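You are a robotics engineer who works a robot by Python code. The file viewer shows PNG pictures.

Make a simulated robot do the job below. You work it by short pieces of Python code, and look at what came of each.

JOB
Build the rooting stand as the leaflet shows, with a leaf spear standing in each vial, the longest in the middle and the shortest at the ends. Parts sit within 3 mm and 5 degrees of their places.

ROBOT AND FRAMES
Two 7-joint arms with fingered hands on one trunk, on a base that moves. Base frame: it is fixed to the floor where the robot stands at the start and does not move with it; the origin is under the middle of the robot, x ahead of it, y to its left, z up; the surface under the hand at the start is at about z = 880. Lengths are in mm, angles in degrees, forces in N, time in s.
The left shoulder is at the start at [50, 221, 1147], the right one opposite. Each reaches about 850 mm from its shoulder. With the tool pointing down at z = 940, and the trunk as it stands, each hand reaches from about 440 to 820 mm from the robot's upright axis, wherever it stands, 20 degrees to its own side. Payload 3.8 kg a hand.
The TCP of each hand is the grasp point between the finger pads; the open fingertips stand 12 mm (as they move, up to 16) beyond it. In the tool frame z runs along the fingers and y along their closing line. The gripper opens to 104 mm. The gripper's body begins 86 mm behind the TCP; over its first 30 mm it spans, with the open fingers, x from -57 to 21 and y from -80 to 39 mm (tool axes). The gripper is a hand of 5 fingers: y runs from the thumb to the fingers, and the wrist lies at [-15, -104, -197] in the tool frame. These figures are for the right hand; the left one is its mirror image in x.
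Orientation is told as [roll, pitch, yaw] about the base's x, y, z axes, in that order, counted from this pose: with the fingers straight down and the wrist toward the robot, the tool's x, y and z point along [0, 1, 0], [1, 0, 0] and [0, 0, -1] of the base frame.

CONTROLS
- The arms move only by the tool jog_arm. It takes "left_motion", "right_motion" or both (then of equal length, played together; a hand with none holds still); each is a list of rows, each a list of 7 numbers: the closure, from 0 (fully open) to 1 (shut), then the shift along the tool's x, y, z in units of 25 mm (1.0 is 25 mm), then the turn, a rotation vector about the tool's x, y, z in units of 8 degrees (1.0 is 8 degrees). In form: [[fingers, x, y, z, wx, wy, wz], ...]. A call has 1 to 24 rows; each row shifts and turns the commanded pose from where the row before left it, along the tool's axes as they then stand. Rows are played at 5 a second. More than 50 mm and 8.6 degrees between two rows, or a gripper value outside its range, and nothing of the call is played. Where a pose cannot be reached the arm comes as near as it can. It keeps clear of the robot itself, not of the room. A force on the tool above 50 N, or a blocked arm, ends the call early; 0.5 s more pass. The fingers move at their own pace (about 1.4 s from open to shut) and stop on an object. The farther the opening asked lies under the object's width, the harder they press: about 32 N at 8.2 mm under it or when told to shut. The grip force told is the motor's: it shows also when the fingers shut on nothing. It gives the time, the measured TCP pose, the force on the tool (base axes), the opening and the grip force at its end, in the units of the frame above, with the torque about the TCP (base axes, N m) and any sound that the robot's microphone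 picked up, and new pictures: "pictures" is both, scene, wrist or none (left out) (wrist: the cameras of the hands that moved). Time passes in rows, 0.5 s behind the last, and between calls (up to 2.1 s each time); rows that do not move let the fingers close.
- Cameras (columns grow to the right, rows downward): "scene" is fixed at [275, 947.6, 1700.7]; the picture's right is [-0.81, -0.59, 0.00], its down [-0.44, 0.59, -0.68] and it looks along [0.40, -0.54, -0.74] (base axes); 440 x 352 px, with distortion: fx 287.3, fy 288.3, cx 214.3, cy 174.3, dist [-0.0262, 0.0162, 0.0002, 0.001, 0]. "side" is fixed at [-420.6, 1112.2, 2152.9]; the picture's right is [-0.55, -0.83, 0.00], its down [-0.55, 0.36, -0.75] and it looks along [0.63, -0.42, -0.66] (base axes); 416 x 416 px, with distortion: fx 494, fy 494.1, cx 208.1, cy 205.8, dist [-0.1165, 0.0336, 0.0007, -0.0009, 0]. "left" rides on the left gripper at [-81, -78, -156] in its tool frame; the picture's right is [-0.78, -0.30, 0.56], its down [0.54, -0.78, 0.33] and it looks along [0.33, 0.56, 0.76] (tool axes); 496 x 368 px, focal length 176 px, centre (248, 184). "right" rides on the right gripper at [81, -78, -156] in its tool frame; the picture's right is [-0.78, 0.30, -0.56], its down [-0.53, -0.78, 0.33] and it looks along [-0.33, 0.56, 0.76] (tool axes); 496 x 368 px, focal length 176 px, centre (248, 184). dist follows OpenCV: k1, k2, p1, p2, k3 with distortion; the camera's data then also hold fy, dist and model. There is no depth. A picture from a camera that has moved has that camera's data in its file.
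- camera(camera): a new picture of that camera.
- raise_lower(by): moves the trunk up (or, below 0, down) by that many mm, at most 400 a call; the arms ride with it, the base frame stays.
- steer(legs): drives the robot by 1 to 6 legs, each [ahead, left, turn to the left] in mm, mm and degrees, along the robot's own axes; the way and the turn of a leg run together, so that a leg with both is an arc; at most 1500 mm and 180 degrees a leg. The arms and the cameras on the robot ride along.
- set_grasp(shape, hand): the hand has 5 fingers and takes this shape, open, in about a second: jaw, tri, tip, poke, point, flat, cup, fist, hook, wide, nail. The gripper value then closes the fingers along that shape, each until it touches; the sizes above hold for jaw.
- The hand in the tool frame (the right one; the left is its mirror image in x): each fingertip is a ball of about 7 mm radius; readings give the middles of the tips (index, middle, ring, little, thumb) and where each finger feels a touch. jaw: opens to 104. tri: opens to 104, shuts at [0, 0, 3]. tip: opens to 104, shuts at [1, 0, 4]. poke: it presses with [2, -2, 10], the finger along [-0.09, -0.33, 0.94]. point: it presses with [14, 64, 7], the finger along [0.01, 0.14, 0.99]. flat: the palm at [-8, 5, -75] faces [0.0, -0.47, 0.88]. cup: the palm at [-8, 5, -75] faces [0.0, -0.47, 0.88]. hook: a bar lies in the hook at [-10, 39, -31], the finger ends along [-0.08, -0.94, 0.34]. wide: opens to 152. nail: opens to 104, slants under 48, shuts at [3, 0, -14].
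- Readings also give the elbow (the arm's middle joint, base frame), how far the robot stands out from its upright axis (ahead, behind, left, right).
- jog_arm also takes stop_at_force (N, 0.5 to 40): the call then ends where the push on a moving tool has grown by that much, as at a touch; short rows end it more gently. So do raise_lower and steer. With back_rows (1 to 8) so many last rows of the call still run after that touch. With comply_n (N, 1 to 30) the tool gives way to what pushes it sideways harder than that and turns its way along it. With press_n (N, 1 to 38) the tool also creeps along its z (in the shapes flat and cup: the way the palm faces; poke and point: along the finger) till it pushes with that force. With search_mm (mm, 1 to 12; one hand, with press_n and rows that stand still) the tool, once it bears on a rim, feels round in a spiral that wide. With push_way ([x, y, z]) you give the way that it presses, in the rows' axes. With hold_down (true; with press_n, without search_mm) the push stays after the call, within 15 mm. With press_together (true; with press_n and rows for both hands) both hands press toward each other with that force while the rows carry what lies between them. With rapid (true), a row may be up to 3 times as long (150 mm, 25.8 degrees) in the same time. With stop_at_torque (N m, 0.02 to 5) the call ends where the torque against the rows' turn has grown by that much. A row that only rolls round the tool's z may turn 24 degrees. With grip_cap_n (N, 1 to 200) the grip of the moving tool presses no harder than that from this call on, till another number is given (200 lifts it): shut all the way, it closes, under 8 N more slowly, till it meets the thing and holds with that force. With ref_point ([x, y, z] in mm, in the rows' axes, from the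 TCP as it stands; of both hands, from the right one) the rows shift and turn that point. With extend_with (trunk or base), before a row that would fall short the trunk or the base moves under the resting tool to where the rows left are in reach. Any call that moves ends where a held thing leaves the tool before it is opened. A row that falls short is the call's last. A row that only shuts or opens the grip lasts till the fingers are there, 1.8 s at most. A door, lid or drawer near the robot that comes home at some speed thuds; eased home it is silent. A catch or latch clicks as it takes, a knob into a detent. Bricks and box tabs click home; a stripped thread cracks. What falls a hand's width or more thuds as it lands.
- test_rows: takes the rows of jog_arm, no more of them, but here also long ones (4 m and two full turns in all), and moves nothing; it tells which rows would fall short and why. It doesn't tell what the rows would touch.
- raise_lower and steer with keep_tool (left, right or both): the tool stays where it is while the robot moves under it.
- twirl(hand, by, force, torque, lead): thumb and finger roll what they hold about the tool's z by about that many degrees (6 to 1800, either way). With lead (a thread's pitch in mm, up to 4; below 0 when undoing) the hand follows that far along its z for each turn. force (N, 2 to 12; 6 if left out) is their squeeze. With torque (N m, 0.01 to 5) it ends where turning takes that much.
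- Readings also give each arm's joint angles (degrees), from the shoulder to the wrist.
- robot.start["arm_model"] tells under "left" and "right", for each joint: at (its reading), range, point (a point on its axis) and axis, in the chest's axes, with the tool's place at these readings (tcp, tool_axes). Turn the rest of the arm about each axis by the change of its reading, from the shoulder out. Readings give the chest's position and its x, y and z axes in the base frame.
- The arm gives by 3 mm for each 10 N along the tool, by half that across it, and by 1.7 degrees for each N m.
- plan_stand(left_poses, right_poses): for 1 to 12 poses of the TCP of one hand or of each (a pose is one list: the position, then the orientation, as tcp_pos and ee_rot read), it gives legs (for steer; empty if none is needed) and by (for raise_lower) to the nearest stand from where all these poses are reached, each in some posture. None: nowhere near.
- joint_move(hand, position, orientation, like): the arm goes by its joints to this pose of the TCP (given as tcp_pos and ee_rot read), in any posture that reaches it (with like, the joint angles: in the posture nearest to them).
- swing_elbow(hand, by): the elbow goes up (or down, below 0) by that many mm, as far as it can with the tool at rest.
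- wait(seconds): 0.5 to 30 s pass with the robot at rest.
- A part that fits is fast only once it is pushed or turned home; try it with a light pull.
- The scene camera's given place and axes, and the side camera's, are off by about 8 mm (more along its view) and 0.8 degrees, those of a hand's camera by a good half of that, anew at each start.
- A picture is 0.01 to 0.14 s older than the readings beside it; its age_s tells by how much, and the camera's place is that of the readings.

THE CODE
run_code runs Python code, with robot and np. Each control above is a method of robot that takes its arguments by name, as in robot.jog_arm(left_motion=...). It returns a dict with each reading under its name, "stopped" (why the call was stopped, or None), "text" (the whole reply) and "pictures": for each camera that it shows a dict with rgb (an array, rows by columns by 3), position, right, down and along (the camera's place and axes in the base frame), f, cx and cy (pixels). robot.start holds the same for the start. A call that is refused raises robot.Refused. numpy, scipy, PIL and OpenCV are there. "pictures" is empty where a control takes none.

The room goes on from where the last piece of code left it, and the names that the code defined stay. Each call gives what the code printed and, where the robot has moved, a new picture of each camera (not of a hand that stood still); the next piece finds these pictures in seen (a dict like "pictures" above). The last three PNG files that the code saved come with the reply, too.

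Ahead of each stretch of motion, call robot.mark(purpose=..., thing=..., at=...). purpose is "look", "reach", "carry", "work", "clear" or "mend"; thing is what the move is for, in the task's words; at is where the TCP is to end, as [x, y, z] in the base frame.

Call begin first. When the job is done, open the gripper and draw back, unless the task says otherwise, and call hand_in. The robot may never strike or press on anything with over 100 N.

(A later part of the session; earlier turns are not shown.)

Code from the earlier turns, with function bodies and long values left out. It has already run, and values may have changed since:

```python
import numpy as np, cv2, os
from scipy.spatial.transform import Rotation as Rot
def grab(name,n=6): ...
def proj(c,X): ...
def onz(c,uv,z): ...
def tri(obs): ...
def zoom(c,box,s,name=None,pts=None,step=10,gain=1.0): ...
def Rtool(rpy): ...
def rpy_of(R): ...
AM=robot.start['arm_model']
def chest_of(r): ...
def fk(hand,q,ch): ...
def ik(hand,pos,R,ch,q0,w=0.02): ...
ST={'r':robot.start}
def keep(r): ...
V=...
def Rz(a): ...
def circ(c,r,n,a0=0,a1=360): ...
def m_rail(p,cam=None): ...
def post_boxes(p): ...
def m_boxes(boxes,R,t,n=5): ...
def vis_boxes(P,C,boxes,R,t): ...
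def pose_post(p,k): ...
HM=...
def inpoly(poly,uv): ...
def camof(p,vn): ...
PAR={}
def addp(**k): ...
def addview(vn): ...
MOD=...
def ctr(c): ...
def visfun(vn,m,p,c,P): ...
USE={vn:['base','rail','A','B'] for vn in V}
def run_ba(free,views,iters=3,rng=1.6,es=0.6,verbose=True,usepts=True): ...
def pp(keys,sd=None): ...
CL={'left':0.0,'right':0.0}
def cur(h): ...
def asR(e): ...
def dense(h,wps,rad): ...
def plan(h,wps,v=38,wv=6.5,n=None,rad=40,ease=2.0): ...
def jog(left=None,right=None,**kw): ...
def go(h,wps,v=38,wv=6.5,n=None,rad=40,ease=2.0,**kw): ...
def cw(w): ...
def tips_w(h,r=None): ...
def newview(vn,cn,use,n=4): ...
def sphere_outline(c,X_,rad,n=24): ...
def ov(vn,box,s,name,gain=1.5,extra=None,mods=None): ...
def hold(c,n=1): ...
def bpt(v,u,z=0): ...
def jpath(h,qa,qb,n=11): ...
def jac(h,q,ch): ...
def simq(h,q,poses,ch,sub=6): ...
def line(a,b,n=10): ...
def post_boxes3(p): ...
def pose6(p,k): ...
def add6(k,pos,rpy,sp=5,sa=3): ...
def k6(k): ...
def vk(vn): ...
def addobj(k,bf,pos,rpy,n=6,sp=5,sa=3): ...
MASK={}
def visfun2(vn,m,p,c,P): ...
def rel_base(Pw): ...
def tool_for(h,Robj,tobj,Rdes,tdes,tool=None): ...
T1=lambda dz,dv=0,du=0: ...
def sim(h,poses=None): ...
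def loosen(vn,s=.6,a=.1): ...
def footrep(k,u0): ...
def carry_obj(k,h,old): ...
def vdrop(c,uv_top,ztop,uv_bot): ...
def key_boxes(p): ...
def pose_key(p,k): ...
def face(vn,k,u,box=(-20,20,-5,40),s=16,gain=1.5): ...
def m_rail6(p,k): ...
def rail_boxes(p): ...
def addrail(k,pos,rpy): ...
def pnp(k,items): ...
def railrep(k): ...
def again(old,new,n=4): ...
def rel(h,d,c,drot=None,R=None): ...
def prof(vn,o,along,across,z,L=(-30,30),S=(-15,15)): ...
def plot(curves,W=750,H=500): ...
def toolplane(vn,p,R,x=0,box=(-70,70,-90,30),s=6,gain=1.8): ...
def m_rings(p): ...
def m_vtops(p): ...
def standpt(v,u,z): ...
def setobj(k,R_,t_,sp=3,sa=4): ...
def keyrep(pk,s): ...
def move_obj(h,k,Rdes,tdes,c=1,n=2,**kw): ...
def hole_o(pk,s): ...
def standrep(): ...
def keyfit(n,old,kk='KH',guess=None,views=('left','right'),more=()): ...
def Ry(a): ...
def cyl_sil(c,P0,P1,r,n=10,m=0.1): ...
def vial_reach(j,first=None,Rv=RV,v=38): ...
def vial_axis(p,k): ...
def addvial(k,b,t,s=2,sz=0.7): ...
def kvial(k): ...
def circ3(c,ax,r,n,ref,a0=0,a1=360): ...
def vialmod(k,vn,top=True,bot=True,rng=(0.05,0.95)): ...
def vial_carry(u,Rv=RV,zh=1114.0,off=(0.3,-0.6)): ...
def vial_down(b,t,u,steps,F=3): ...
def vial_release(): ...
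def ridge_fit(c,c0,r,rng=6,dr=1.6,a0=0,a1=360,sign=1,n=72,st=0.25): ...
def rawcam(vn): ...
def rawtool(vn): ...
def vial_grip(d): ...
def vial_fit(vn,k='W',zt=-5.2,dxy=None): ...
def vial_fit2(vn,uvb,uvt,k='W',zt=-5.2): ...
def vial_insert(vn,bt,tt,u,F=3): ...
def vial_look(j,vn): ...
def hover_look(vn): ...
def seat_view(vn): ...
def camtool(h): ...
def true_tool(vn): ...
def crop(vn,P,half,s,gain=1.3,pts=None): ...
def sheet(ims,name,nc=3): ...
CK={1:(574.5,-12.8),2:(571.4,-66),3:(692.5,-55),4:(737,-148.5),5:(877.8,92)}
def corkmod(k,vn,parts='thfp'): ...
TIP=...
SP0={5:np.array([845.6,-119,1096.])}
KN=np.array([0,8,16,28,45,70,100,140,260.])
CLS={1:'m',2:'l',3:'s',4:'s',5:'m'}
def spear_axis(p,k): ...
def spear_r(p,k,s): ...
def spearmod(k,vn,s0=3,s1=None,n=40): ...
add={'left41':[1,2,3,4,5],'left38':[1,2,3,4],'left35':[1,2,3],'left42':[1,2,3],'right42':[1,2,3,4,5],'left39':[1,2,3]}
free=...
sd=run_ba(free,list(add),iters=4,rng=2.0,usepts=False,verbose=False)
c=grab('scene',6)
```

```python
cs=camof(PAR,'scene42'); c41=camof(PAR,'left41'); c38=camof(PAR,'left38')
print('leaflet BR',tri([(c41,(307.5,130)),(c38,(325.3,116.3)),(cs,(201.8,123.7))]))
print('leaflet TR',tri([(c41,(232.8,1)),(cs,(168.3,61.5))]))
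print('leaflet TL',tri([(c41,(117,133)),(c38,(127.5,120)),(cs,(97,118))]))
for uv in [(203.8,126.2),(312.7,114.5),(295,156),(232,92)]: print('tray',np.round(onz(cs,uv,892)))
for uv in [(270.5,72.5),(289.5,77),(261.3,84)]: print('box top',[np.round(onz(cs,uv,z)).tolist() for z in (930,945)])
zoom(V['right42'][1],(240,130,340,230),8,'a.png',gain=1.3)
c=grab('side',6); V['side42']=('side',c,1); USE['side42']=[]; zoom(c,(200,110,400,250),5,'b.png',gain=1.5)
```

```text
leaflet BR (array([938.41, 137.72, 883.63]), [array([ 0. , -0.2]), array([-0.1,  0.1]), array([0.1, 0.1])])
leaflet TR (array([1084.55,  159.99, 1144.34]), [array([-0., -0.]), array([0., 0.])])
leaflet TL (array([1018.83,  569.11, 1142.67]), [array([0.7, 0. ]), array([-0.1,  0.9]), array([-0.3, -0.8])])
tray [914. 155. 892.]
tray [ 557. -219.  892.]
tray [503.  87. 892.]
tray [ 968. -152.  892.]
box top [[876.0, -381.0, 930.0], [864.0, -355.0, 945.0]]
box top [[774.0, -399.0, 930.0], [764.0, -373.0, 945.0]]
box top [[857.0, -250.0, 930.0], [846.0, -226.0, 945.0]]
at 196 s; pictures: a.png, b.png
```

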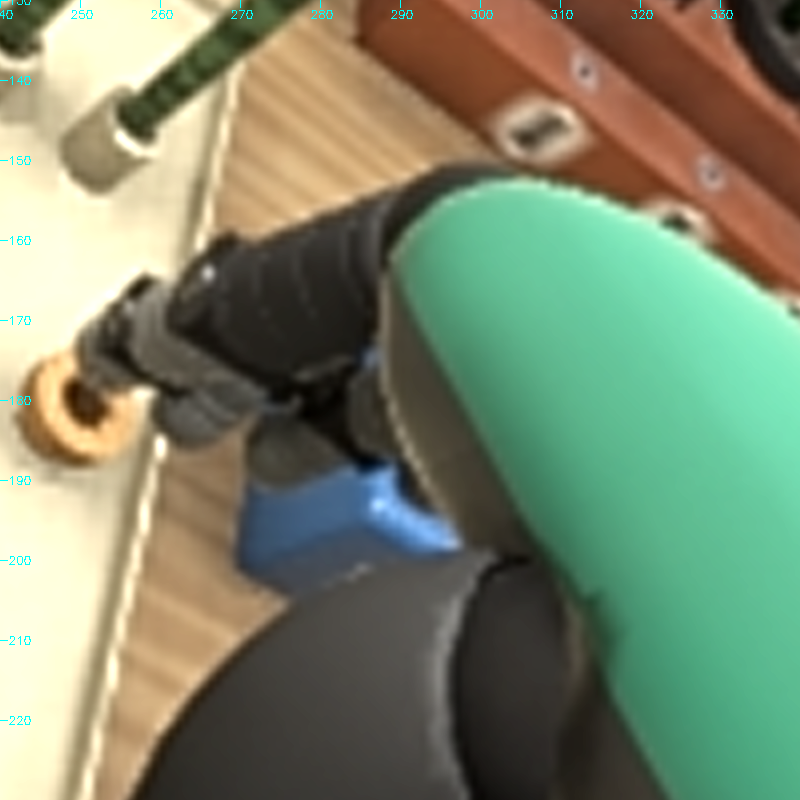

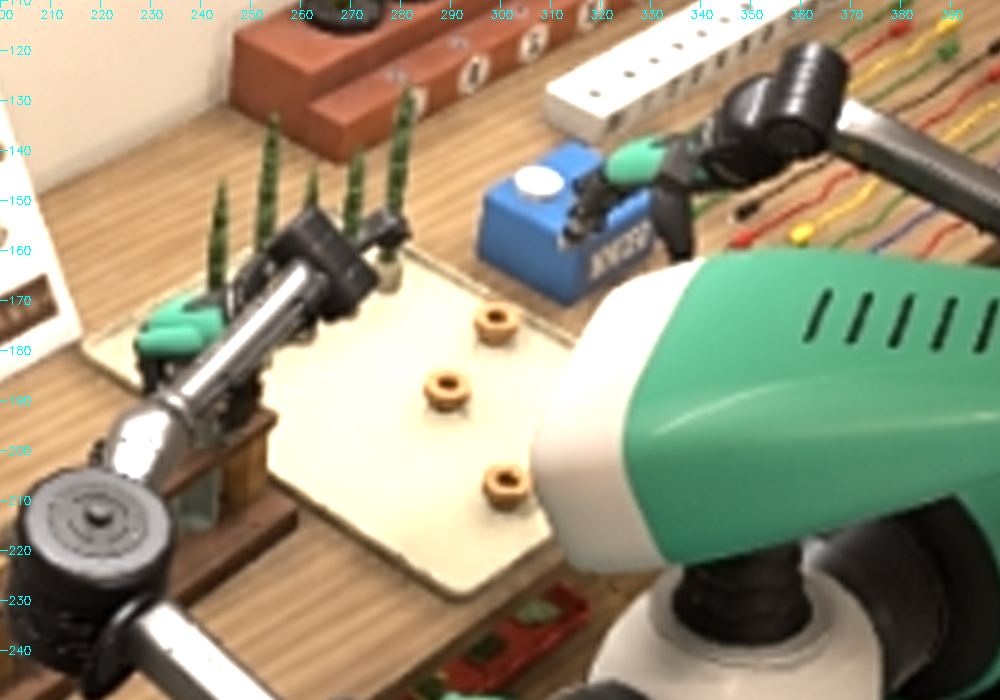

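```python
def caps(pts,n=5):
    out=[]
    for a,b in zip(pts[:-1],pts[1:]):
        a=np.array(a,float);b=np.array(b,float); m=max(2,int(np.linalg.norm(a[:3]-b[:3])/8))
        out+= [a+(b-a)*t for t in np.linspace(0,1,m)]
    return out
def handS(w=56,h='right'):
    t=w/2+8; f=w/2+7; S={}
    S['thumb']=caps([(0,-t,3,7.5),(0,-t-7,-25,11),(2,-max(t+8,45),-65,15),(0,-46,-100,22)])
    S['index']=caps([(9,f,4,7.5),(11,f+14,-28,10),(10,f+12,-55,11),(9,28,-82,14)])
    S['middle']=caps([(-9,f,4,7.5),(-10,f+14,-28,10),(-10,f+12,-55,11),(-10,28,-82,14)])
    S['ring']=caps([(-25,-6,-56,8),(-28,22,-46,10),(-29,28,-82,13)])+caps([(-37,-7,-62,8),(-45,12,-54,10),(-46,20,-88,12)])
    S['palm']=sum([caps([(x,22,-88,17),(x,-60,-130,19)]) for x in (5,-17,-40)],[])
    S['wrist']=caps([(-15,-55,-140,40),(-15,-104,-197,50)])
    S['cam']=caps([(81,-78,-156,22),(88,-90,-172,24)])+caps([(81,-82,-162,12),(20,-80,-165,12)])
    S={k:np.array(v) for k,v in S.items()}
    if h=='left':
        for v in S.values(): v[:,0]*=-1
    return S
SPX={k:np.array([816.8,94.2])+(k-1)*np.array([8.55,-54.3]) for k in range(1,6)}; SPZ={1:1094,2:1135,3:1054,4:1054,5:1094}
LBR=np.array([938.4,137.7,883.6]); LU=np.array([1084.5,160,1144.3])-LBR; LV=np.array([1018.8-1084.5,569-160,0.])
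OBS={}
def dseg(P,a,b):
    a=np.array(a,float);b=np.array(b,float); t=np.clip((P-a)@(b-a)/((b-a)@(b-a)),0,1); return np.linalg.norm(P-a-t[:,None]*(b-a),axis=1)
def drect(P,o,u,v):
    a=np.clip((P-o)@u/(u@u),0,1); b=np.clip((P-o)@v/(v@v),0,1); return np.linalg.norm(P-o-a[:,None]*u-b[:,None]*v,axis=1)
def dbox(P,c,half,yaw):
    q=np.abs((P-c)@Rz(yaw))-half; return np.linalg.norm(np.maximum(q,0),axis=1)+np.minimum(q.max(1),0)
for k in SPX: OBS[f'S{k}']=(lambda k:lambda P:dseg(P,np.r_[SPX[k],886],np.r_[SPX[k],SPZ[k]-5])-7)(k)
OBS['leaflet']=lambda P:drect(P,LBR,LU,LV)-3
OBS['table']=lambda P:P[:,2]-886
OBS['base']=lambda P:dbox(P,standpt(0,0,892),np.array([50,160,13]),11.56)
OBS['rail']=lambda P:dbox(P,standpt(0,0,945),np.array([28,160,41.5]),11.56)
OBS['tenons']=lambda P:np.minimum(*[dbox(P,standpt(0,u,995),np.array([13,22,13]),11.56) for u in(-138,138)])
OBS['box']=lambda P:dbox(P,np.array([805,-305,910]),np.array([55,70,35]),9)
def clear(p,R,w=56,skip=(),h='right',q=None,ch=None):
    best=(1e9,None,None); S=handS(w,h); G_={k:(p+v[:,:3]@R.T,v[:,3]) for k,v in S.items()}
    if q is not None:
        pts=fk(h,q,ch)[2]; wr=p+R@np.array([-15 if h=='right' else 15,-104,-197]); A=np.array(caps([np.r_[wr,30],np.r_[pts[3],40]])); G_['forearm']=(A[:,:3],A[:,3])
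    for part,(P,r_) in G_.items():
        for o,f in OBS.items():
            if o in skip or (o=='table' and part in('thumb','index','middle')): continue
            d=(f(P)-r_).min()
            if d<best[0]: best=(round(float(d),1),part,o)
    return best
def Rlean(yaw,lean): return Rz(yaw)@Rtool([-lean,0,0])   # lean>0: hand leans to its left
ch=chest_of(ST['r']); qR=np.array(ST['r']['right_joint angles'])
print(np.round(Rlean(0,30),2))
c5=np.array([PAR['C5x'],PAR['C5y'],901.6])
for yaw in (20,10,0,-15,-30,-45,-60):
    for lean in (0,15,25,35,45,60):
        R=Rlean(yaw,lean); p=c5-R@np.array([0,-0.6,3.7]); cl=clear(p,R,50)
        if cl[0]<0: continue
        out=[]
        for q0 in ([80,60,-70,70,-100,80,-110],[80,60,-70,70,80,-80,70]):
            q,e,el,mg=ik('right',p,R,ch,q0); out.append((np.round(q).astype(int).tolist(),round(e,1)))
        print(yaw,lean,cl,out)
```

```text
[[ 0.    1.    0.  ]
 [ 0.87  0.   -0.5 ]
 [-0.5   0.   -0.87]]
10 35 (3.8, 'palm', 'S1') [([95, 19, -97, 51, -137, 68, -148], np.float64(0.0)), ([95, 19, -97, 51, 43, -68, 32], np.float64(0.0))]
10 45 (5.6, 'thumb', 'S1') [([95, 14, -102, 47, -141, 71, -147], np.float64(0.0)), ([95, 14, -102, 48, 39, -71, 33], np.float64(0.0))]
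10 60 (3.2, 'cam', 'table') [([93, 5, -110, 38, -146, 74, -149], np.float64(0.0)), ([93, 5, -110, 38, 34, -74, 31], np.float64(0.0))]
0 35 (9.7, 'thumb', 'S1') [([95, 10, -99, 38, -134, 72, -144], np.float64(0.0)), ([95, 10, -99, 38, 46, -72, 36], np.float64(0.0))]
0 45 (11.8, 'thumb', 'S1') [([93, 1, -104, 25, -137, 72, -148], np.float64(0.1)), ([93, 1, -104, 25, 43, -72, 32], np.float64(0.1))]
0 60 (3.2, 'cam', 'table') [([89, -9, -111, 11, -142, 71, -153], np.float64(9.2)), ([89, -9, -111, 11, 38, -71, 27], np.float64(9.1))]
-15 25 (7.9, 'palm', 'S1') [([94, -1, -96, 13, -128, 70, -141], np.float64(0.5)), ([94, -1, -96, 14, 52, -70, 39], np.float64(0.5))]
-15 35 (18.1, 'thumb', 'S1') [([93, -5, -99, 11, -132, 72, -143], np.float64(11.9)), ([93, -5, -100, 11, 49, -72, 38], np.float64(11.8))]
-15 45 (17.2, 'index', 'leaflet') [([92, -7, -102, 11, -137, 74, -144], np.float64(23.3)), ([92, -7, -104, 11, 45, -74, 36], np.float64(23.3))]
-15 60 (3.2, 'cam', 'table') [([89, -9, -107, 11, -144, 77, -147], np.float64(39.8)), ([89, -9, -109, 11, 38, -77, 33], np.float64(39.7))]
-30 25 (22.2, 'palm', 'S1') [([94, -3, -95, 11, -130, 75, -129], np.float64(19.9)), ([94, -3, -97, 11, 51, -75, 51], np.float64(19.8))]
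-30 35 (23.8, 'thumb', 'S1') [([93, -5, -98, 11, -134, 78, -132], np.float64(35.0)), ([93, -5, -100, 11, 49, -78, 48], np.float64(34.9))]
-30 45 (18.4, 'index', 'leaflet') [([92, -7, -99, 11, -139, 80, -135], np.float64(49.5)), ([92, -7, -103, 11, 45, -80, 45], np.float64(49.4))]
-45 15 (11.3, 'palm', 'S1') [([95, -2, -92, 11, -129, 78, -114], np.float64(21.3)), ([95, -2, -95, 11, 53, -78, 66], np.float64(21.3))]
-45 25 (31.1, 'thumb', 'S1') [([94, -3, -93, 11, -132, 81, -118], np.float64(39.7)), ([94, -3, -96, 11, 51, -81, 62], np.float64(39.7))]
-45 35 (7.9, 'cam', 'leaflet') [([93, -5, -93, 11, -137, 83, -122], np.float64(57.6)), ([94, -5, -97, 11, 47, -83, 58], np.float64(57.5))]
-60 15 (20.7, 'palm', 'S1') [([95, -2, -90, 11, -131, 83, -102], np.float64(38.8)), ([95, -2, -93, 11, 52, -83, 78], np.float64(38.7))]
-60 25 (0.8, 'cam', 'leaflet') [([94, -3, -89, 11, -134, 86, -107], np.float64(59.1)), ([94, -3, -93, 11, 50, -86, 73], np.float64(59.0))]
at 196 s; pictures: none, as the robot has not moved
```

```python
print({k:v for k,v in ST['r'].items() if 'stand' in k or 'base' in k or 'trunk' in k or 'ahead' in k})
CP={k:np.array([PAR[f'C{k}x'],PAR[f'C{k}y'],901.6]) for k in CK}
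HU={1:94,2:47,3:0,4:-47,5:-94}
def pl(p,R): return [float(x) for x in p]+[float(x) for x in rpy_of(R)]
for yaw,lean in [(-30,25),(-20,25),(-10,30),(0,35)]:
    R=Rlean(yaw,lean); p=CP[5]-R@np.array([0,-0.6,3.7])
    ps=[pl(p,R),pl(standpt(0,94,1015),Rlean(20,0)),pl(standpt(0,0,1240),Rlean(20,0)),pl(CP[2],Rlean(-15,0))]
    try: r=robot.plan_stand(right_poses=ps); print(yaw,lean,r['text'])
    except Exception as e: print(e)
q0=[80,60,-70,70,-100,80,-110]
def iks(p,R): 
    q,e,el,mg=ik('right',p,R,ch,q0); return np.round(q).astype(int).tolist(),round(float(e),1)
for k in (1,2,3,4):
    print('C',k,[ (y,iks(CP[k]+[0,0,3.7],Rlean(y,0))) for y in (-20,5)])
for k in (1,3,5):
    print('H',k,[ (y,iks(standpt(0,HU[k],1017),Rlean(y,0))) for y in (11,35)])
for k,z in ((1,1175),(3,1230),(5,1175)):
    print('Hs',k,[ (y,iks(standpt(0,HU[k],z),Rlean(y,0))) for y in (11,35)])
for k,z in ((1,1050),(2,1090),(3,1029),(5,1050)):
    print('S',k,[ (y,iks(np.r_[SPX[k],z+dz],Rlean(y,0))) for y,dz in ((9,0),(9,60))])
```

```text
{'trunk travel left (down, up)': [-221.0, 236.0], 'stands out': [608.0, 390.0, 359.0, 581.0]}
-30 25 legs: [[75.0, 150.0, 0.0], [0.0, 0.0, 15.0]]
by: -100.0
-20 25 legs: [[75.0, 150.0, 0.0], [0.0, 0.0, 15.0]]
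by: 0.0
-10 30 legs: [[75.0, 150.0, 0.0], [0.0, 0.0, 15.0]]
by: 0.0
0 35 legs: [[75.0, 150.0, 0.0], [0.0, 0.0, 15.0]]
by: 0.0
C 1 [(-20, ([75, 85, -75, 139, -134, 82, -94], 0.0)), (5, ([75, 94, -76, 139, -127, 60, -122], 0.0))]
C 2 [(-20, ([75, 97, -76, 139, -132, 72, -100], 0.0)), (5, ([76, 104, -78, 136, -120, 52, -132], 0.0))]
C 3 [(-20, ([78, 75, -74, 113, -131, 74, -109], 0.0)), (5, ([77, 81, -73, 111, -118, 57, -139], 0.0))]
C 4 [(-20, ([78, 77, -73, 97, -124, 64, -125], 0.0)), (5, ([76, 80, -71, 92, -105, 52, -161], 0.0))]
H 1 [(11, ([102, 8, -82, 86, -123, 88, -107], 0.0)), (35, ([99, 14, -79, 89, -117, 76, -131], 0.0))]
H 3 [(11, ([99, 25, -79, 99, -122, 88, -111], 0.0)), (35, ([96, 30, -76, 99, -115, 75, -138], 0.0))]
H 5 [(11, ([96, 41, -75, 107, -121, 85, -119], 0.0)), (35, ([93, 45, -71, 105, -110, 74, -147], 0.0))]
Hs 1 [(11, ([118, 3, -75, 71, -110, 95, -117], 0.0)), (35, ([115, 8, -71, 74, -104, 86, -141], 0.0))]
Hs 3 [(11, ([121, 15, -71, 76, -106, 99, -125], 0.0)), (35, ([117, 19, -66, 76, -99, 91, -149], 0.0))]
Hs 5 [(11, ([113, 33, -70, 92, -108, 96, -128], 0.0)), (35, ([108, 36, -64, 90, -99, 89, -153], 0.0))]
S 1 [(9, ([99, 41, -73, 76, -114, 75, -147], 0.0)), (9, ([105, 38, -72, 70, -111, 81, -151], 0.0))]
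S 2 [(9, ([102, 44, -71, 70, -110, 78, -156], 0.0)), (9, ([109, 40, -70, 63, -108, 83, -160], 0.0))]
S 3 [(9, ([95, 50, -70, 71, -109, 71, -161], 0.0)), (9, ([102, 47, -69, 66, -108, 77, -164], 0.0))]
S 5 [(9, ([115, 55, -99, 60, -90, 60, -172], 12.6)), (9, ([121, 53, -99, 57, -90, 66, -172], 17.8))]
at 196 s; pictures: scene, side
```

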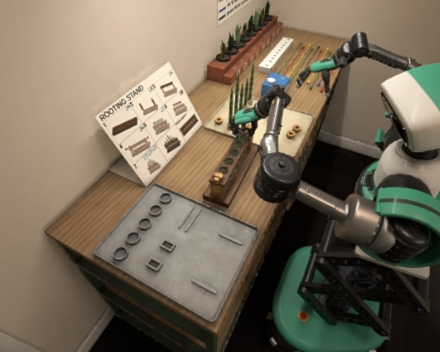

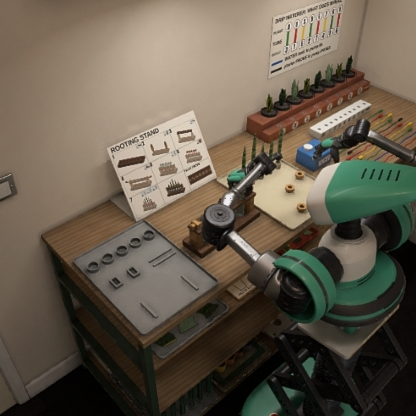

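```python
def ask(name,p,R,h='right'):
    try:
        r=robot.plan_stand(**{h+'_poses':[pl(p,R)]}); print(name,r['text'].replace('\n',' '))
    except Exception as e: print(name,e)
for yaw,lean in [(-30,25),(-20,25),(-15,25),(-10,30),(-5,30),(0,35),(10,40)]:
    R=Rlean(yaw,lean); p=CP[5]-R@np.array([0,-0.6,3.7]); ask(f'C5 {yaw} {lean}',p,R)
for k in (1,2,3):
    for y in (11,30): ask(f'H{k} {y}',standpt(0,HU[k],1015),Rlean(y,0))
ask('H1 hi',standpt(0,94,1175),Rlean(30,0)); ask('H2 hi',standpt(0,47,1200),Rlean(30,0)); ask('H3 hi',standpt(0,0,1240),Rlean(20,0))
for k in (1,2,3,4): ask(f'C{k}',CP[k]+[0,0,4],Rlean(-15,0))
ask('S5',np.r_[SPX[5],1050],Rlean(-15,0))
```

```text
C5 -30 25 legs: [[75.0, 0.0, 0.0], [0.0, 0.0, 15.0]] by: -100.0
C5 -20 25 legs: [[75.0, 75.0, 0.0]] by: -200.0
C5 -15 25 legs: [[75.0, 0.0, 0.0]] by: -200.0
C5 -10 30 legs: [[75.0, 75.0, 0.0]] by: -100.0
C5 -5 30 legs: [[75.0, 0.0, 0.0]] by: -100.0
C5 0 35 legs: [[75.0, 0.0, 0.0]] by: -100.0
C5 10 40 legs: [[75.0, 0.0, 0.0]] by: -100.0
H1 11 legs: [] by: -100.0
H1 30 legs: [] by: -100.0
H2 11 legs: [] by: 100.0
H2 30 legs: [] by: 100.0
H3 11 legs: [] by: 100.0
H3 30 legs: [] by: 100.0
H1 hi legs: [[0.0, 75.0, 0.0]] by: 0.0
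H2 hi legs: [] by: 200.0
H3 hi legs: [[75.0, 0.0, 0.0]] by: 0.0
C1 legs: [] by: 0.0
C2 legs: [] by: 0.0
C3 legs: [] by: 0.0
C4 legs: [] by: 0.0
S5 legs: [[75.0, 0.0, 0.0]] by: 0.0
at 196 s; pictures: scene, side
```

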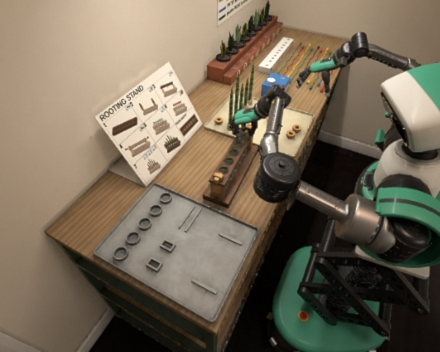

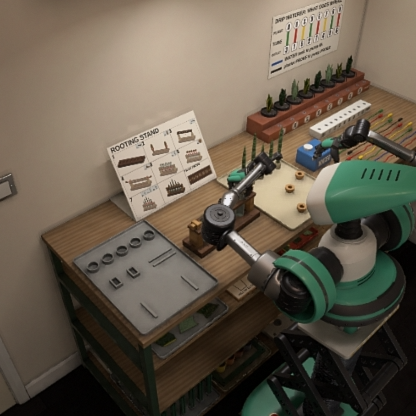

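```python
def longrows(h,wps,c=0.3,start=None):
    p,R=start or cur(h); rows=[]
    for q,Q in wps:
        rows.append([c]+[float(x) for x in R.T@(np.array(q)-p)/25]+[float(x) for x in np.degrees(Rot.from_matrix(R.T@Q).as_rotvec())/8]); p,R=np.array(q),Q
    return rows
for yaw,lean in [(-15,25),(-5,30),(0,35)]:
    R=Rlean(yaw,lean); p=CP[5]-R@np.array([0,-0.6,3.7])
    r=robot.test_rows(right_motion=longrows('right',[([700,-50,1100],Rlean(-10,0)),(p+[-20,0,120],R),(p,R)])); print(yaw,lean,r['text'])
for y in (-5,-15,-25):
    r=robot.test_rows(right_motion=longrows('right',[([700,-100,1100],Rlean(y,0)),(np.r_[SPX[5],1120],Rlean(y,0)),(np.r_[SPX[5],1050],Rlean(y,0))])); print('S5',y,r['text'])
zoom(V['scene42'][1],(230,130,440,352),4.5,'a.png',gain=2.0)
zoom(V['side42'][1],(150,230,416,416),4,'b.png',gain=2.5)
zoom(V['right42'][1],(0,180,260,368),4,'c.png',gain=2.5)
```

```text
-15 25 every row is in reach
right fingertips at the last pose, as now bent (base frame): [[938.0, 81.0, 901.0], [935.0, 65.0, 907.0], [932.0, 52.0, 918.0], [928.0, 47.0, 941.0], [824.0, 106.0, 904.0]]
-5 30 every row is in reach
right fingertips at the last pose, as now bent (base frame): [[939.0, 91.0, 900.0], [939.0, 76.0, 908.0], [938.0, 63.0, 920.0], [935.0, 60.0, 944.0], [822.0, 97.0, 904.0]]
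0 35 every row is in reach
right fingertips at the last pose, as now bent (base frame): [[939.0, 96.0, 900.0], [940.0, 81.0, 909.0], [940.0, 70.0, 922.0], [938.0, 68.0, 946.0], [822.0, 92.0, 904.0]]
S5 -5 every row is in reach
right fingertips at the last pose, as now bent (base frame): [[909.0, -123.0, 1048.0], [908.0, -140.0, 1047.0], [907.0, -157.0, 1051.0], [904.0, -171.0, 1070.0], [792.0, -118.0, 1049.0]]
S5 -15 every row is in reach
right fingertips at the last pose, as now bent (base frame): [[908.0, -133.0, 1048.0], [905.0, -149.0, 1047.0], [900.0, -166.0, 1051.0], [895.0, -180.0, 1070.0], [794.0, -108.0, 1049.0]]
S5 -25 every row is in reach
right fingertips at the last pose, as now bent (base frame): [[906.0, -143.0, 1048.0], [900.0, -158.0, 1047.0], [892.0, -174.0, 1051.0], [884.0, -187.0, 1070.0], [797.0, -99.0, 1049.0]]
at 196 s; pictures: scene, side, a.png, b.png, c.png
```

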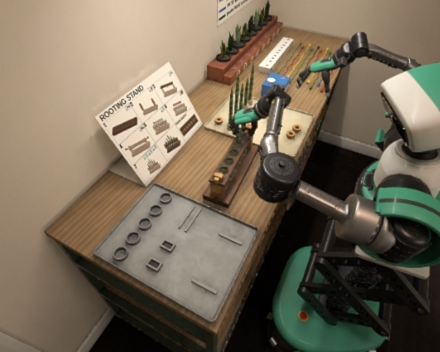

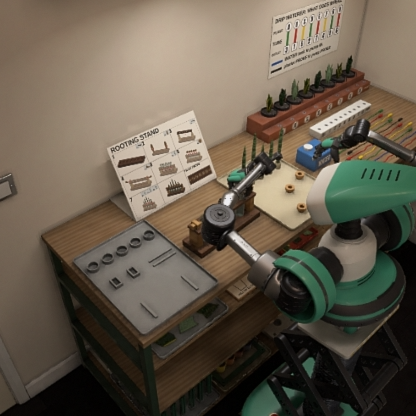

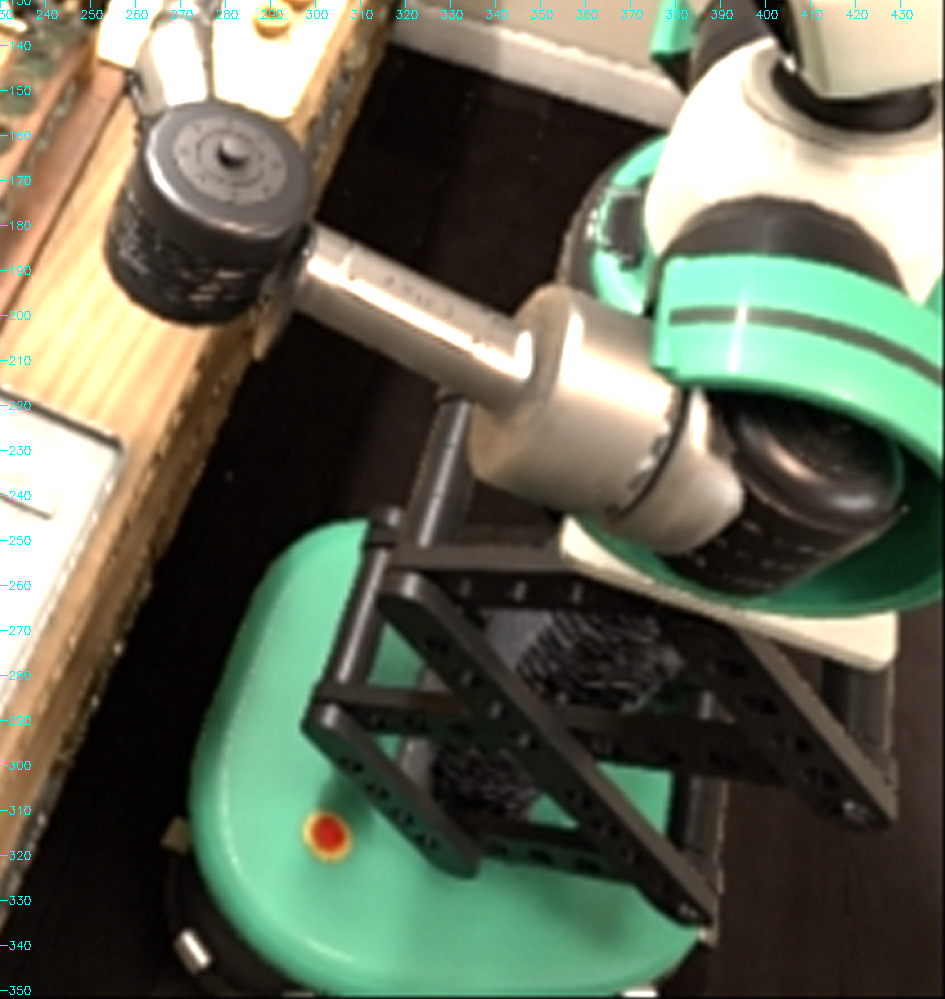

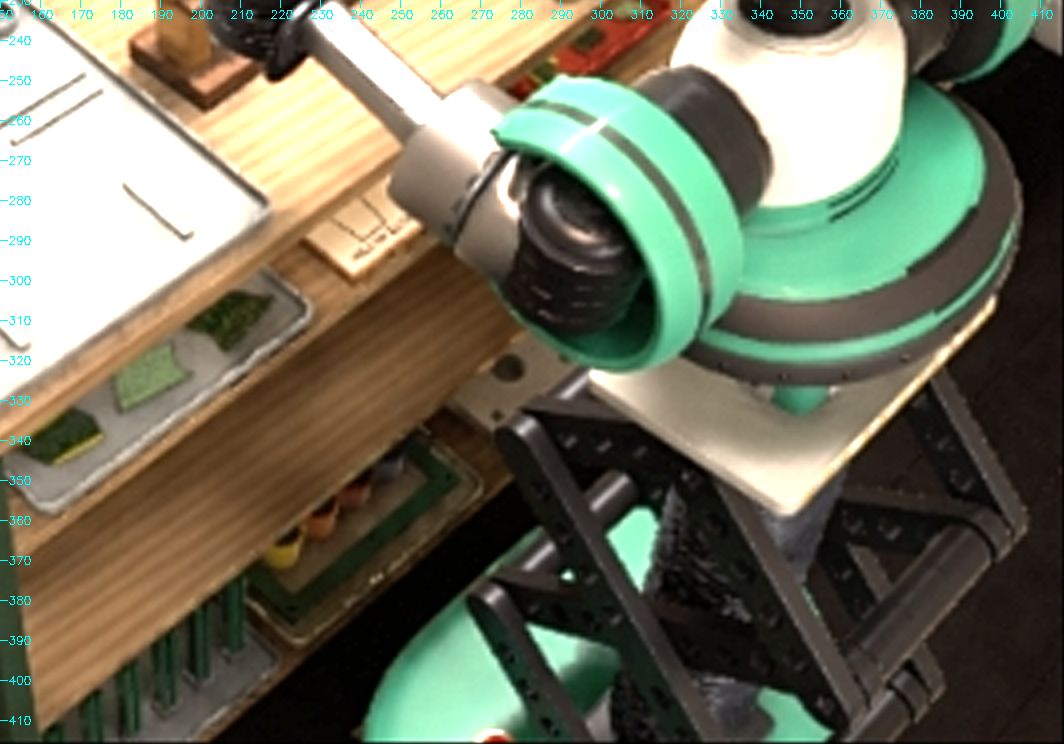

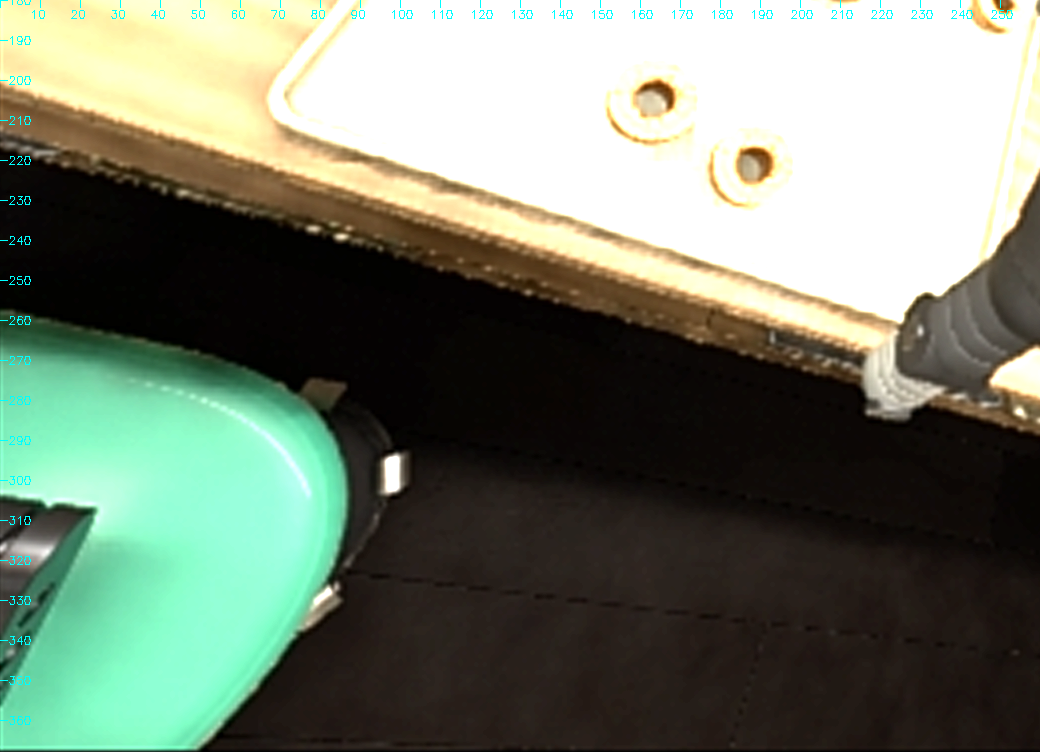

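```python
def camat(h,p,R):
    a,B=camtool(h); c=dict(V['left41'][1] if h=='left' else V['right42'][1]); c['position']=p+R@a; M=R@B; c['right'],c['down'],c['along']=M.T; return c
def allS(h,p,R,w=56):
    A=np.vstack(list(handS(w,h).values())); return p+A[:,:3]@R.T,A[:,3]
RHs=[allS('right',standpt(0,94,z),Rlean(y,0)) for z in (1015,1100,1190) for y in (11,35)]
RP=np.vstack([a for a,b in RHs])[::3]; RR=np.concatenate([b for a,b in RHs])[::3]
T=np.array([standpt(0,u,z) for u in (94,0,-94) for z in (990,1040)])
res=[]; qL=np.array(ST['r']['left_joint angles'])
for x in (520,580,640,700,760):
  for y in (560,600,640,680,720):
    for z in (1000,1050,1100,1150):
      for yaw in (-75,-60,-45,-30,-15):
        p=np.array([x,y,z],float); R=Rlean(yaw,0); c=camat('left',p,R); uv=proj(c,T)
        if (((T-c['position'])@c['along'])<30).any(): continue
        ok=(uv[:,0]>10)&(uv[:,0]<486)&(uv[:,1]>10)&(uv[:,1]<358)&~inpoly(HM['left'],uv)
        if not ok.all(): continue
        P,r_=allS('left',p,R); P=P[::2]; r_=r_[::2]; d=(np.linalg.norm(P[:,None]-RP[None],axis=2)-r_[:,None]-RR[None]).min()
        if d<60: continue
        q,e,el,mg=ik('left',p,R,ch,qL)
        if e>1 or mg<15: continue
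        res.append((round(float(np.linalg.norm(c['position']-standpt(0,0,1015)))),x,y,z,yaw,round(float(d)),np.round(q).astype(int).tolist(),np.round(c['position']).tolist()))
for a in sorted(res)[:25]: print(a)
```

```text
(346, 700, 560, 1000, -75, 62, [89, 35, -55, 47, 99, -95, -70], [600.0, 615.0, 1153.0])
(361, 640, 560, 1000, -75, 64, [82, 49, -53, 72, 105, -92, -61], [540.0, 615.0, 1153.0])
(365, 640, 560, 1050, -60, 63, [87, 54, -55, 79, 104, -87, -43], [529.0, 587.0, 1203.0])
(369, 580, 560, 1000, -60, 90, [87, 70, -67, 97, 112, -75, -43], [469.0, 587.0, 1153.0])
(369, 700, 560, 1050, -75, 63, [95, 33, -54, 43, 99, -100, -69], [600.0, 615.0, 1203.0])
(372, 580, 560, 1050, -45, 64, [96, 73, -70, 102, 108, -73, -23], [466.0, 558.0, 1203.0])
(373, 640, 560, 1100, -45, 63, [95, 56, -59, 83, 101, -84, -25], [526.0, 558.0, 1253.0])
(377, 700, 560, 1100, -60, 68, [98, 37, -55, 52, 98, -95, -50], [589.0, 587.0, 1253.0])
(383, 640, 560, 1050, -75, 65, [87, 47, -51, 69, 105, -98, -58], [540.0, 615.0, 1203.0])
(386, 580, 560, 1000, -75, 90, [81, 63, -58, 90, 113, -86, -57], [480.0, 615.0, 1153.0])
(391, 580, 560, 1050, -60, 61, [89, 67, -62, 95, 112, -82, -40], [469.0, 587.0, 1203.0])
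(391, 700, 560, 1150, -45, 74, [104, 39, -58, 57, 95, -92, -32], [586.0, 558.0, 1303.0])
(393, 640, 560, 1100, -60, 62, [93, 50, -53, 75, 103, -93, -41], [529.0, 587.0, 1253.0])
(396, 640, 600, 1000, -75, 103, [83, 50, -53, 65, 105, -95, -67], [540.0, 655.0, 1153.0])
(397, 640, 600, 1050, -60, 102, [88, 55, -55, 73, 105, -90, -49], [529.0, 627.0, 1203.0])
(402, 640, 600, 1100, -45, 100, [95, 57, -58, 78, 102, -87, -31], [526.0, 598.0, 1253.0])
(404, 520, 560, 1000, -60, 84, [99, 82, -81, 110, 118, -70, -43], [409.0, 587.0, 1153.0])
(407, 640, 560, 1150, -45, 69, [100, 52, -56, 77, 100, -91, -24], [526.0, 558.0, 1303.0])
(408, 700, 600, 1100, -60, 105, [101, 37, -55, 43, 97, -97, -57], [589.0, 627.0, 1253.0])
(411, 700, 560, 1150, -60, 72, [106, 33, -55, 44, 97, -99, -51], [589.0, 587.0, 1303.0])
(412, 640, 600, 1150, -30, 81, [104, 58, -62, 80, 97, -87, -14], [530.0, 568.0, 1303.0])
(417, 520, 560, 1000, -75, 84, [92, 77, -74, 104, 122, -79, -57], [420.0, 615.0, 1153.0])
(418, 700, 600, 1150, -45, 111, [105, 39, -58, 50, 95, -94, -39], [586.0, 598.0, 1303.0])
(419, 580, 600, 1000, -75, 116, [81, 64, -58, 84, 114, -89, -63], [480.0, 655.0, 1153.0])
(421, 580, 600, 1050, -60, 91, [90, 69, -62, 89, 114, -85, -46], [469.0, 627.0, 1203.0])
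at 196 s; pictures: none, as the robot has not moved
```

```python
def rawcur(h): r=ST['r']; return np.array(r[h+'_tcp_pos'],float),Rtool(r[h+'_ee_rot'])
KF={}
def kf_init(h):
    p,R=rawcur(h); KF[h]={'p':p,'R':R,'P':np.diag([1.2**2]*3+[np.radians(.25)**2]*3)}
def kf_upd(h,p,R,sp,sa):
    k=KF[h]; y=np.r_[p-k['p'],Rot.from_matrix(R@k['R'].T).as_rotvec()]; N=np.diag([sp**2]*3+[np.radians(sa)**2]*3)
    K=k['P']@np.linalg.inv(k['P']+N); d=K@y; k['p']=k['p']+d[:3]; k['R']=Rot.from_rotvec(d[3:]).as_matrix()@k['R']; k['P']=(np.eye(6)-K)@k['P']
    return np.round(y[:3],1),np.round(np.degrees(y[3:]),2)
def kf_pred(h,rows,r,kw):
    import re
    k=KF[h]; n=len(rows); stopped=r.get('stopped')
    if stopped:
        m=re.search(r'row (\d+)',stopped); n=int(m.group(1)) if m else n
    p0=k['p'].copy(); last=np.array([0,0,1.])
    for rw in rows[:n]:
        d=k['R']@np.array(rw[1:4])*25; k['p']=k['p']+d; k['R']=k['R']@Rot.from_rotvec(np.radians(np.array(rw[4:7])*8)).as_matrix()
        if np.linalg.norm(d)>0: last=d/np.linalg.norm(d)
    D=k['p']-p0; F=np.eye(6); F[:3,3:]=-np.array([[0,-D[2],D[1]],[D[2],0,-D[0]],[-D[1],D[0],0]]); k['P']=F@k['P']@F.T
    L=np.linalg.norm(D); k['P']+=np.diag([(0.1+L/800)**2]*3+[np.radians(0.02+L/6000)**2]*3)
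    odd=stopped or any(a in kw for a in('press_n','comply_n','search_mm'))
    if odd: k['P'][:3,:3]+=np.outer(last,last)*100+np.eye(3)*(0.25 if not any(a in kw for a in('comply_n','search_mm')) else 9)
    if L>4 or odd: print('   kf innov',*kf_upd(h,*rawcur(h),1.3,.25),'est',np.round(k['p'],1),np.round(rpy_of(k['R']),2))
def cur(h): return (KF[h]['p'].copy(),KF[h]['R'].copy()) if h in KF else rawcur(h)
def jog(left=None,right=None,**kw):
    a={}
    if left is not None: a['left_motion']=left
    if right is not None: a['right_motion']=right
    r=keep(robot.jog_arm(**a,**kw))
    for h,m in (('left',left),('right',right)):
        if m is None: continue
        CL[h]=m[-1][0]
        print(h,'pos',r[h+'_tcp_pos'],'rot',r[h+'_ee_rot'],'F',r[h+'_ft_force'],'T',r[h+'_ft_torque'],'w',r[h+'_width'],'gf',r[h+'_finger_force'],'q',np.round(r[h+'_joint angles']).astype(int).tolist())
        print('   tips',r[h+'_fingertips'],'touch',r.get(h+'_touch'),'meanF',r.get(h+'_mean force'))
        if h in KF: kf_pred(h,m,r,kw)
    if r.get('stopped'): print('STOPPED',r['stopped'])
    ex={k:v for k,v in r.items() if k not in robot.start and not any(s in k for s in('touch','mean force','joints allow','stopped in'))}
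    if ex: print(ex)
    return r
def fuse(vn):
    h=V[vn][0]; print('   cam innov',*kf_upd(h,*true_tool(vn),0.8,.15),'est',np.round(KF[h]['p'],1),np.round(rpy_of(KF[h]['R']),2))
kf_init('right'); fuse('right42')
def simseq(h,q,seq):
    rg=np.array(AM[h]['range']); 
    for name,wps in seq:
        Q=[]
        for a,b in zip(wps[:-1],wps[1:]):
            qq=simq(h,q,line(a,b,max(4,int(np.linalg.norm(np.array(a[0])-b[0])/25))),ch,3); q=qq[-1]; Q.append(qq)
        Q=np.vstack(Q); mg=np.minimum(Q-rg[:,0],rg[:,1]-Q).min(0)
        print(name,np.round(q).astype(int).tolist(),'margin',round(mg.min()),'j',mg.argmin()+1,'elbow',np.round(fk(h,q,ch)[2][3]))
    return q
def up(a,z): return (np.r_[a[0][:2],z],a[1])
seq=[]; a=cur('right')
YC={2:-22,1:-20,3:-20,4:-20}
for k,hh in ((2,1),(1,2),(3,3),(4,4),(5,5)):
    R=Rlean(YC[k],0) if k<5 else Rlean(-8,28); g=(CP[k]-R@[0,0,3.7],R); Rh=Rlean(18,0 if k<5 else 28); hpos=(standpt(0,HU[hh],1017),Rh)
    seq+=[(f'C{k}',[a,up(a,1050),up(g,1000),g]),(f'H{hh}',[g,up(g,1000),up(hpos,1050),hpos])]; a=hpos
q=simseq('right',qR,seq)
a=rawcur('left'); simseq('left',qL,[('park',[a,up(a,1050),(np.array([600,585,1045.]),Rlean(-62,0))])]);
```

```text
cam innov [-0.1  0.6  1.1] [-0.08 -0.02  0.09] est [ 554.6  -88.6 1089.4] [0.14 0.09 2.17]
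C2 [73, 96, -74, 139, -132, 74, -98] margin 4 j 4 elbow [ 247. -280. 1150.]
H1 [95, 9, -75, 88, -128, 89, -116] margin 4 j 4 elbow [ 495.   34. 1133.]
C1 [72, 85, -72, 140, -135, 82, -94] margin 4 j 4 elbow [ 294. -269. 1127.]
H2 [93, 17, -73, 94, -127, 89, -118] margin 4 j 4 elbow [ 495.   -8. 1126.]
C3 [75, 75, -70, 113, -131, 75, -110] margin 20 j 6 elbow [ 340. -248. 1110.]
H3 [92, 25, -71, 100, -126, 88, -121] margin 22 j 6 elbow [ 490.  -49. 1121.]
C4 [74, 77, -69, 97, -125, 65, -126] margin 23 j 6 elbow [ 331. -253. 1114.]
H4 [91, 33, -69, 104, -124, 87, -125] margin 25 j 6 elbow [ 479.  -88. 1118.]
C5 [92, 8, -86, 31, -140, 74, -142] margin 24 j 5 elbow [ 493.   42. 1111.]
H5 [99, 28, -81, 103, -134, 101, -133] margin 12 j 6 elbow [ 487.  -63. 1148.]
park [96, 65, -71, 86, 116, -82, -48] margin 26 j 6 elbow [ 251.  719. 1146.]
at 196 s; pictures: none, as the robot has not moved
```

```python
CW=cw(54)
def cork_pose(k,yaw,lean=0):
    R=Rlean(yaw,lean); return CP[k]-R@np.array([0,-0.6,3.6]),R
r=vial_release()
g,Rg=cork_pose(2,-22)
robot.mark(purpose='reach',thing='cork collar',at=[float(x) for x in g])
r=keep(robot.set_grasp(shape='tri',hand='right')); CL['right']=0
pL,RL=cur('left')
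rowsL=plan('left',[(pL+[0,0,55],None,cw(56)),([600,585,1050],Rlean(-62,0),cw(56))],n=16,rad=28,ease=2.5)
for rw in rowsL: rw[0]=cw(56)
print(np.abs(np.array(rowsL)).max(0))
rowsR=plan('right',[(g+[0,0,60],Rg,CW),(g,Rg,CW)],n=16,rad=25,ease=3.5)
print(robot.test_rows(left_motion=rowsL,right_motion=rowsR)['text'][:300])
r=jog(left=rowsL,right=rowsR)
```

```text
left pos [681.4, 210.0, 1000.4] rot [1.4, 0.0, 11.6] F [0.0, 0.4, 0.2] T [-0.01, 0.0, -0.02] w 56.3 gf 0.1 q [107, 7, -90, 83, 61, -86, 80]
   tips [[-8.3, 33.9, 4.2], [9.1, 35.3, 3.7], [24.7, -6.8, -55.8], [35.4, -8.8, -63.4], [0.6, -36.2, 3.2]] touch None meanF [0.12, -0.05, 0.37]
[0.46 1.28 1.14 0.97 0.01 0.01 0.77]
every row is in reach
left fingertips at the last pose, as now bent (base frame): [[608.0, 553.0, 1046.0], [624.0, 560.0, 1046.0], [618.0, 604.0, 1105.0], [627.0, 611.0, 1112.0], [582.0, 618.0, 1047.0]]
right fingertips at the last pose, as now bent (base frame): [[630.0, -82.0, 902.0], [624.0, -99.
left pos [597.5, 585.8, 1048.6] rot [0.4, -0.3, -62.0] F [0.3, 0.2, 1.0] T [-0.01, -0.03, 0.02] w 56.3 gf 0.2 q [97, 66, -70, 86, 116, -83, -48]
   tips [[-8.3, 33.9, 4.2], [9.1, 35.3, 3.7], [24.4, -7.1, -55.3], [35.5, -9.2, -62.6], [0.6, -36.2, 3.2]] touch None meanF None
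right pos [572.4, -67.6, 903.3] rot [0.2, -0.1, -21.9] F [-0.6, -0.1, -0.4] T [0.0, -0.01, -0.01] w 52.1 gf 0.0 q [70, 96, -71, 139, -132, 74, -98]
   tips [[9.5, 34.0, 4.2], [-8.8, 34.1, 3.8], [-24.6, -6.8, -55.0], [-37.2, -8.2, -62.5], [-0.8, -33.3, 3.2]] touch None meanF None
   kf innov [-0.4  0.5 -1.9] [ 0.15 -0.17  0.1 ] est [572.7 -67.9 904.7] [  0.05  -0.01 -21.97]
at 202 s; pictures: scene, right, left, side
```

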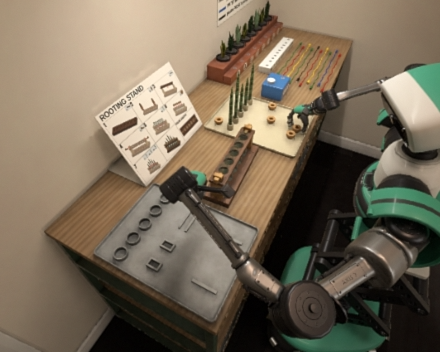

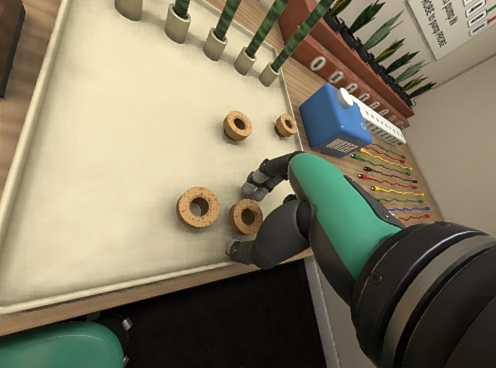

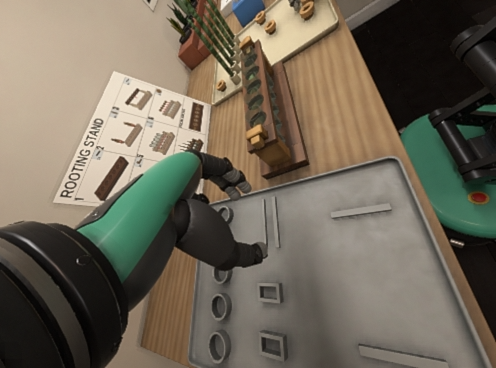

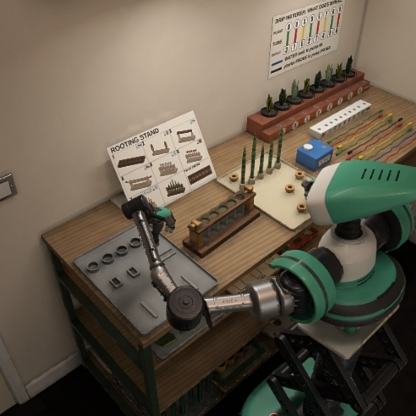

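```python
RM_tri=[[(252,160),(290,148),(310,148),(400,200),(496,200),(496,368),(350,368),(310,258),(262,272),(222,262),(222,238),(252,236),(268,212),(283,193),(262,203),(238,198),(238,182)]]
def cork_look(k,vn,others=(),spears=()):
    newview(vn,'right',[],6); MASK[vn]=RM_tri; loosen(vn,1.2,.2)
    USE[vn]=[corkmod(j,vn,'tf') for j in (k,)+tuple(others)]+[spearmod(j,vn) for j in spears]
    run_ba(vk(vn),[vn],iters=4,rng=2.0,usepts=False)
    pt,Rt=true_tool(vn); x0=np.array([PAR[f'C{k}x'],PAR[f'C{k}y']])
    sd=run_ba([f'C{k}x',f'C{k}y'],[vn],iters=2,rng=1.0,usepts=False,verbose=False)
    c=np.array([PAR[f'C{k}x'],PAR[f'C{k}y'],PAR['cz']-PAR['cf']/2]); ct=Rt.T@(c-pt)
    print('tool',np.round(pt,1),np.round(rpy_of(Rt),2),'cork moved',np.round(c[:2]-x0,2),'cork mid in tool',np.round(ct,2)); fuse(vn)
    ov(vn,(165,95,315,275),5.5,'a.png',gain=1.3)
    return ct
for k in range(1,6):
    for a,v in zip(('tx','ty','bx','by'),np.r_[SPX[k],SPX[k]]): PAR[f'S{k}{a}']=v
PAR['S5tz']=1094
ct=cork_look(2,'right43',others=(1,3,4),spears=(2,3,4,5))
newview('left43','left',['RH','base','bout','KL','P2s'],8); MASK['left43']=MASK['left29']; loosen('left43',1.5,.25); run_ba(vk('left43'),['left43'],iters=4,rng=2.5)
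ov('left43',(215,25,325,185),6.5,'b.png',gain=1.7,extra=np.vstack([circ(standpt(0,u,1007.3),15.5,16)[0] for u in HU.values()]))
zoom(V['left43'][1],(215,25,325,185),6.5,'c.png',gain=1.9)
```

```text
right43 C2@right43 33 med|r| px 0.11; right43 C1@right43 44 med|r| px 0.15; right43 C3@right43 44 med|r| px 0.29; right43 C4@right43 44 med|r| px 0.23; right43 S2@right43 4 med|r| px 0.2; right43 S3@right43 25 med|r| px 0.12; right43 S4@right43 43 med|r| px 0.1; right43 S5@right43 48 med|r| px 0.23; 
tool [572.8 -67.1 904.9] [ -0.01  -0.21 -21.73] cork moved [ 0.06 -0.11] cork mid in tool [-1.07 -0.19  3.22]
   cam innov [0.1 0.8 0.1] [-0.13 -0.16  0.24] est [572.8 -67.6 904.8] [  0.04  -0.08 -21.88]
left43 RH 170 med|r| px 0.17; left43 base 30 med|r| px 0.16; left43 bout 47 med|r| px 0.2; left43 KL 58 med|r| px 0.31; left43 P2s 58 med|r| px 0.26;
at 202 s; pictures: a.png, b.png, c.png
```

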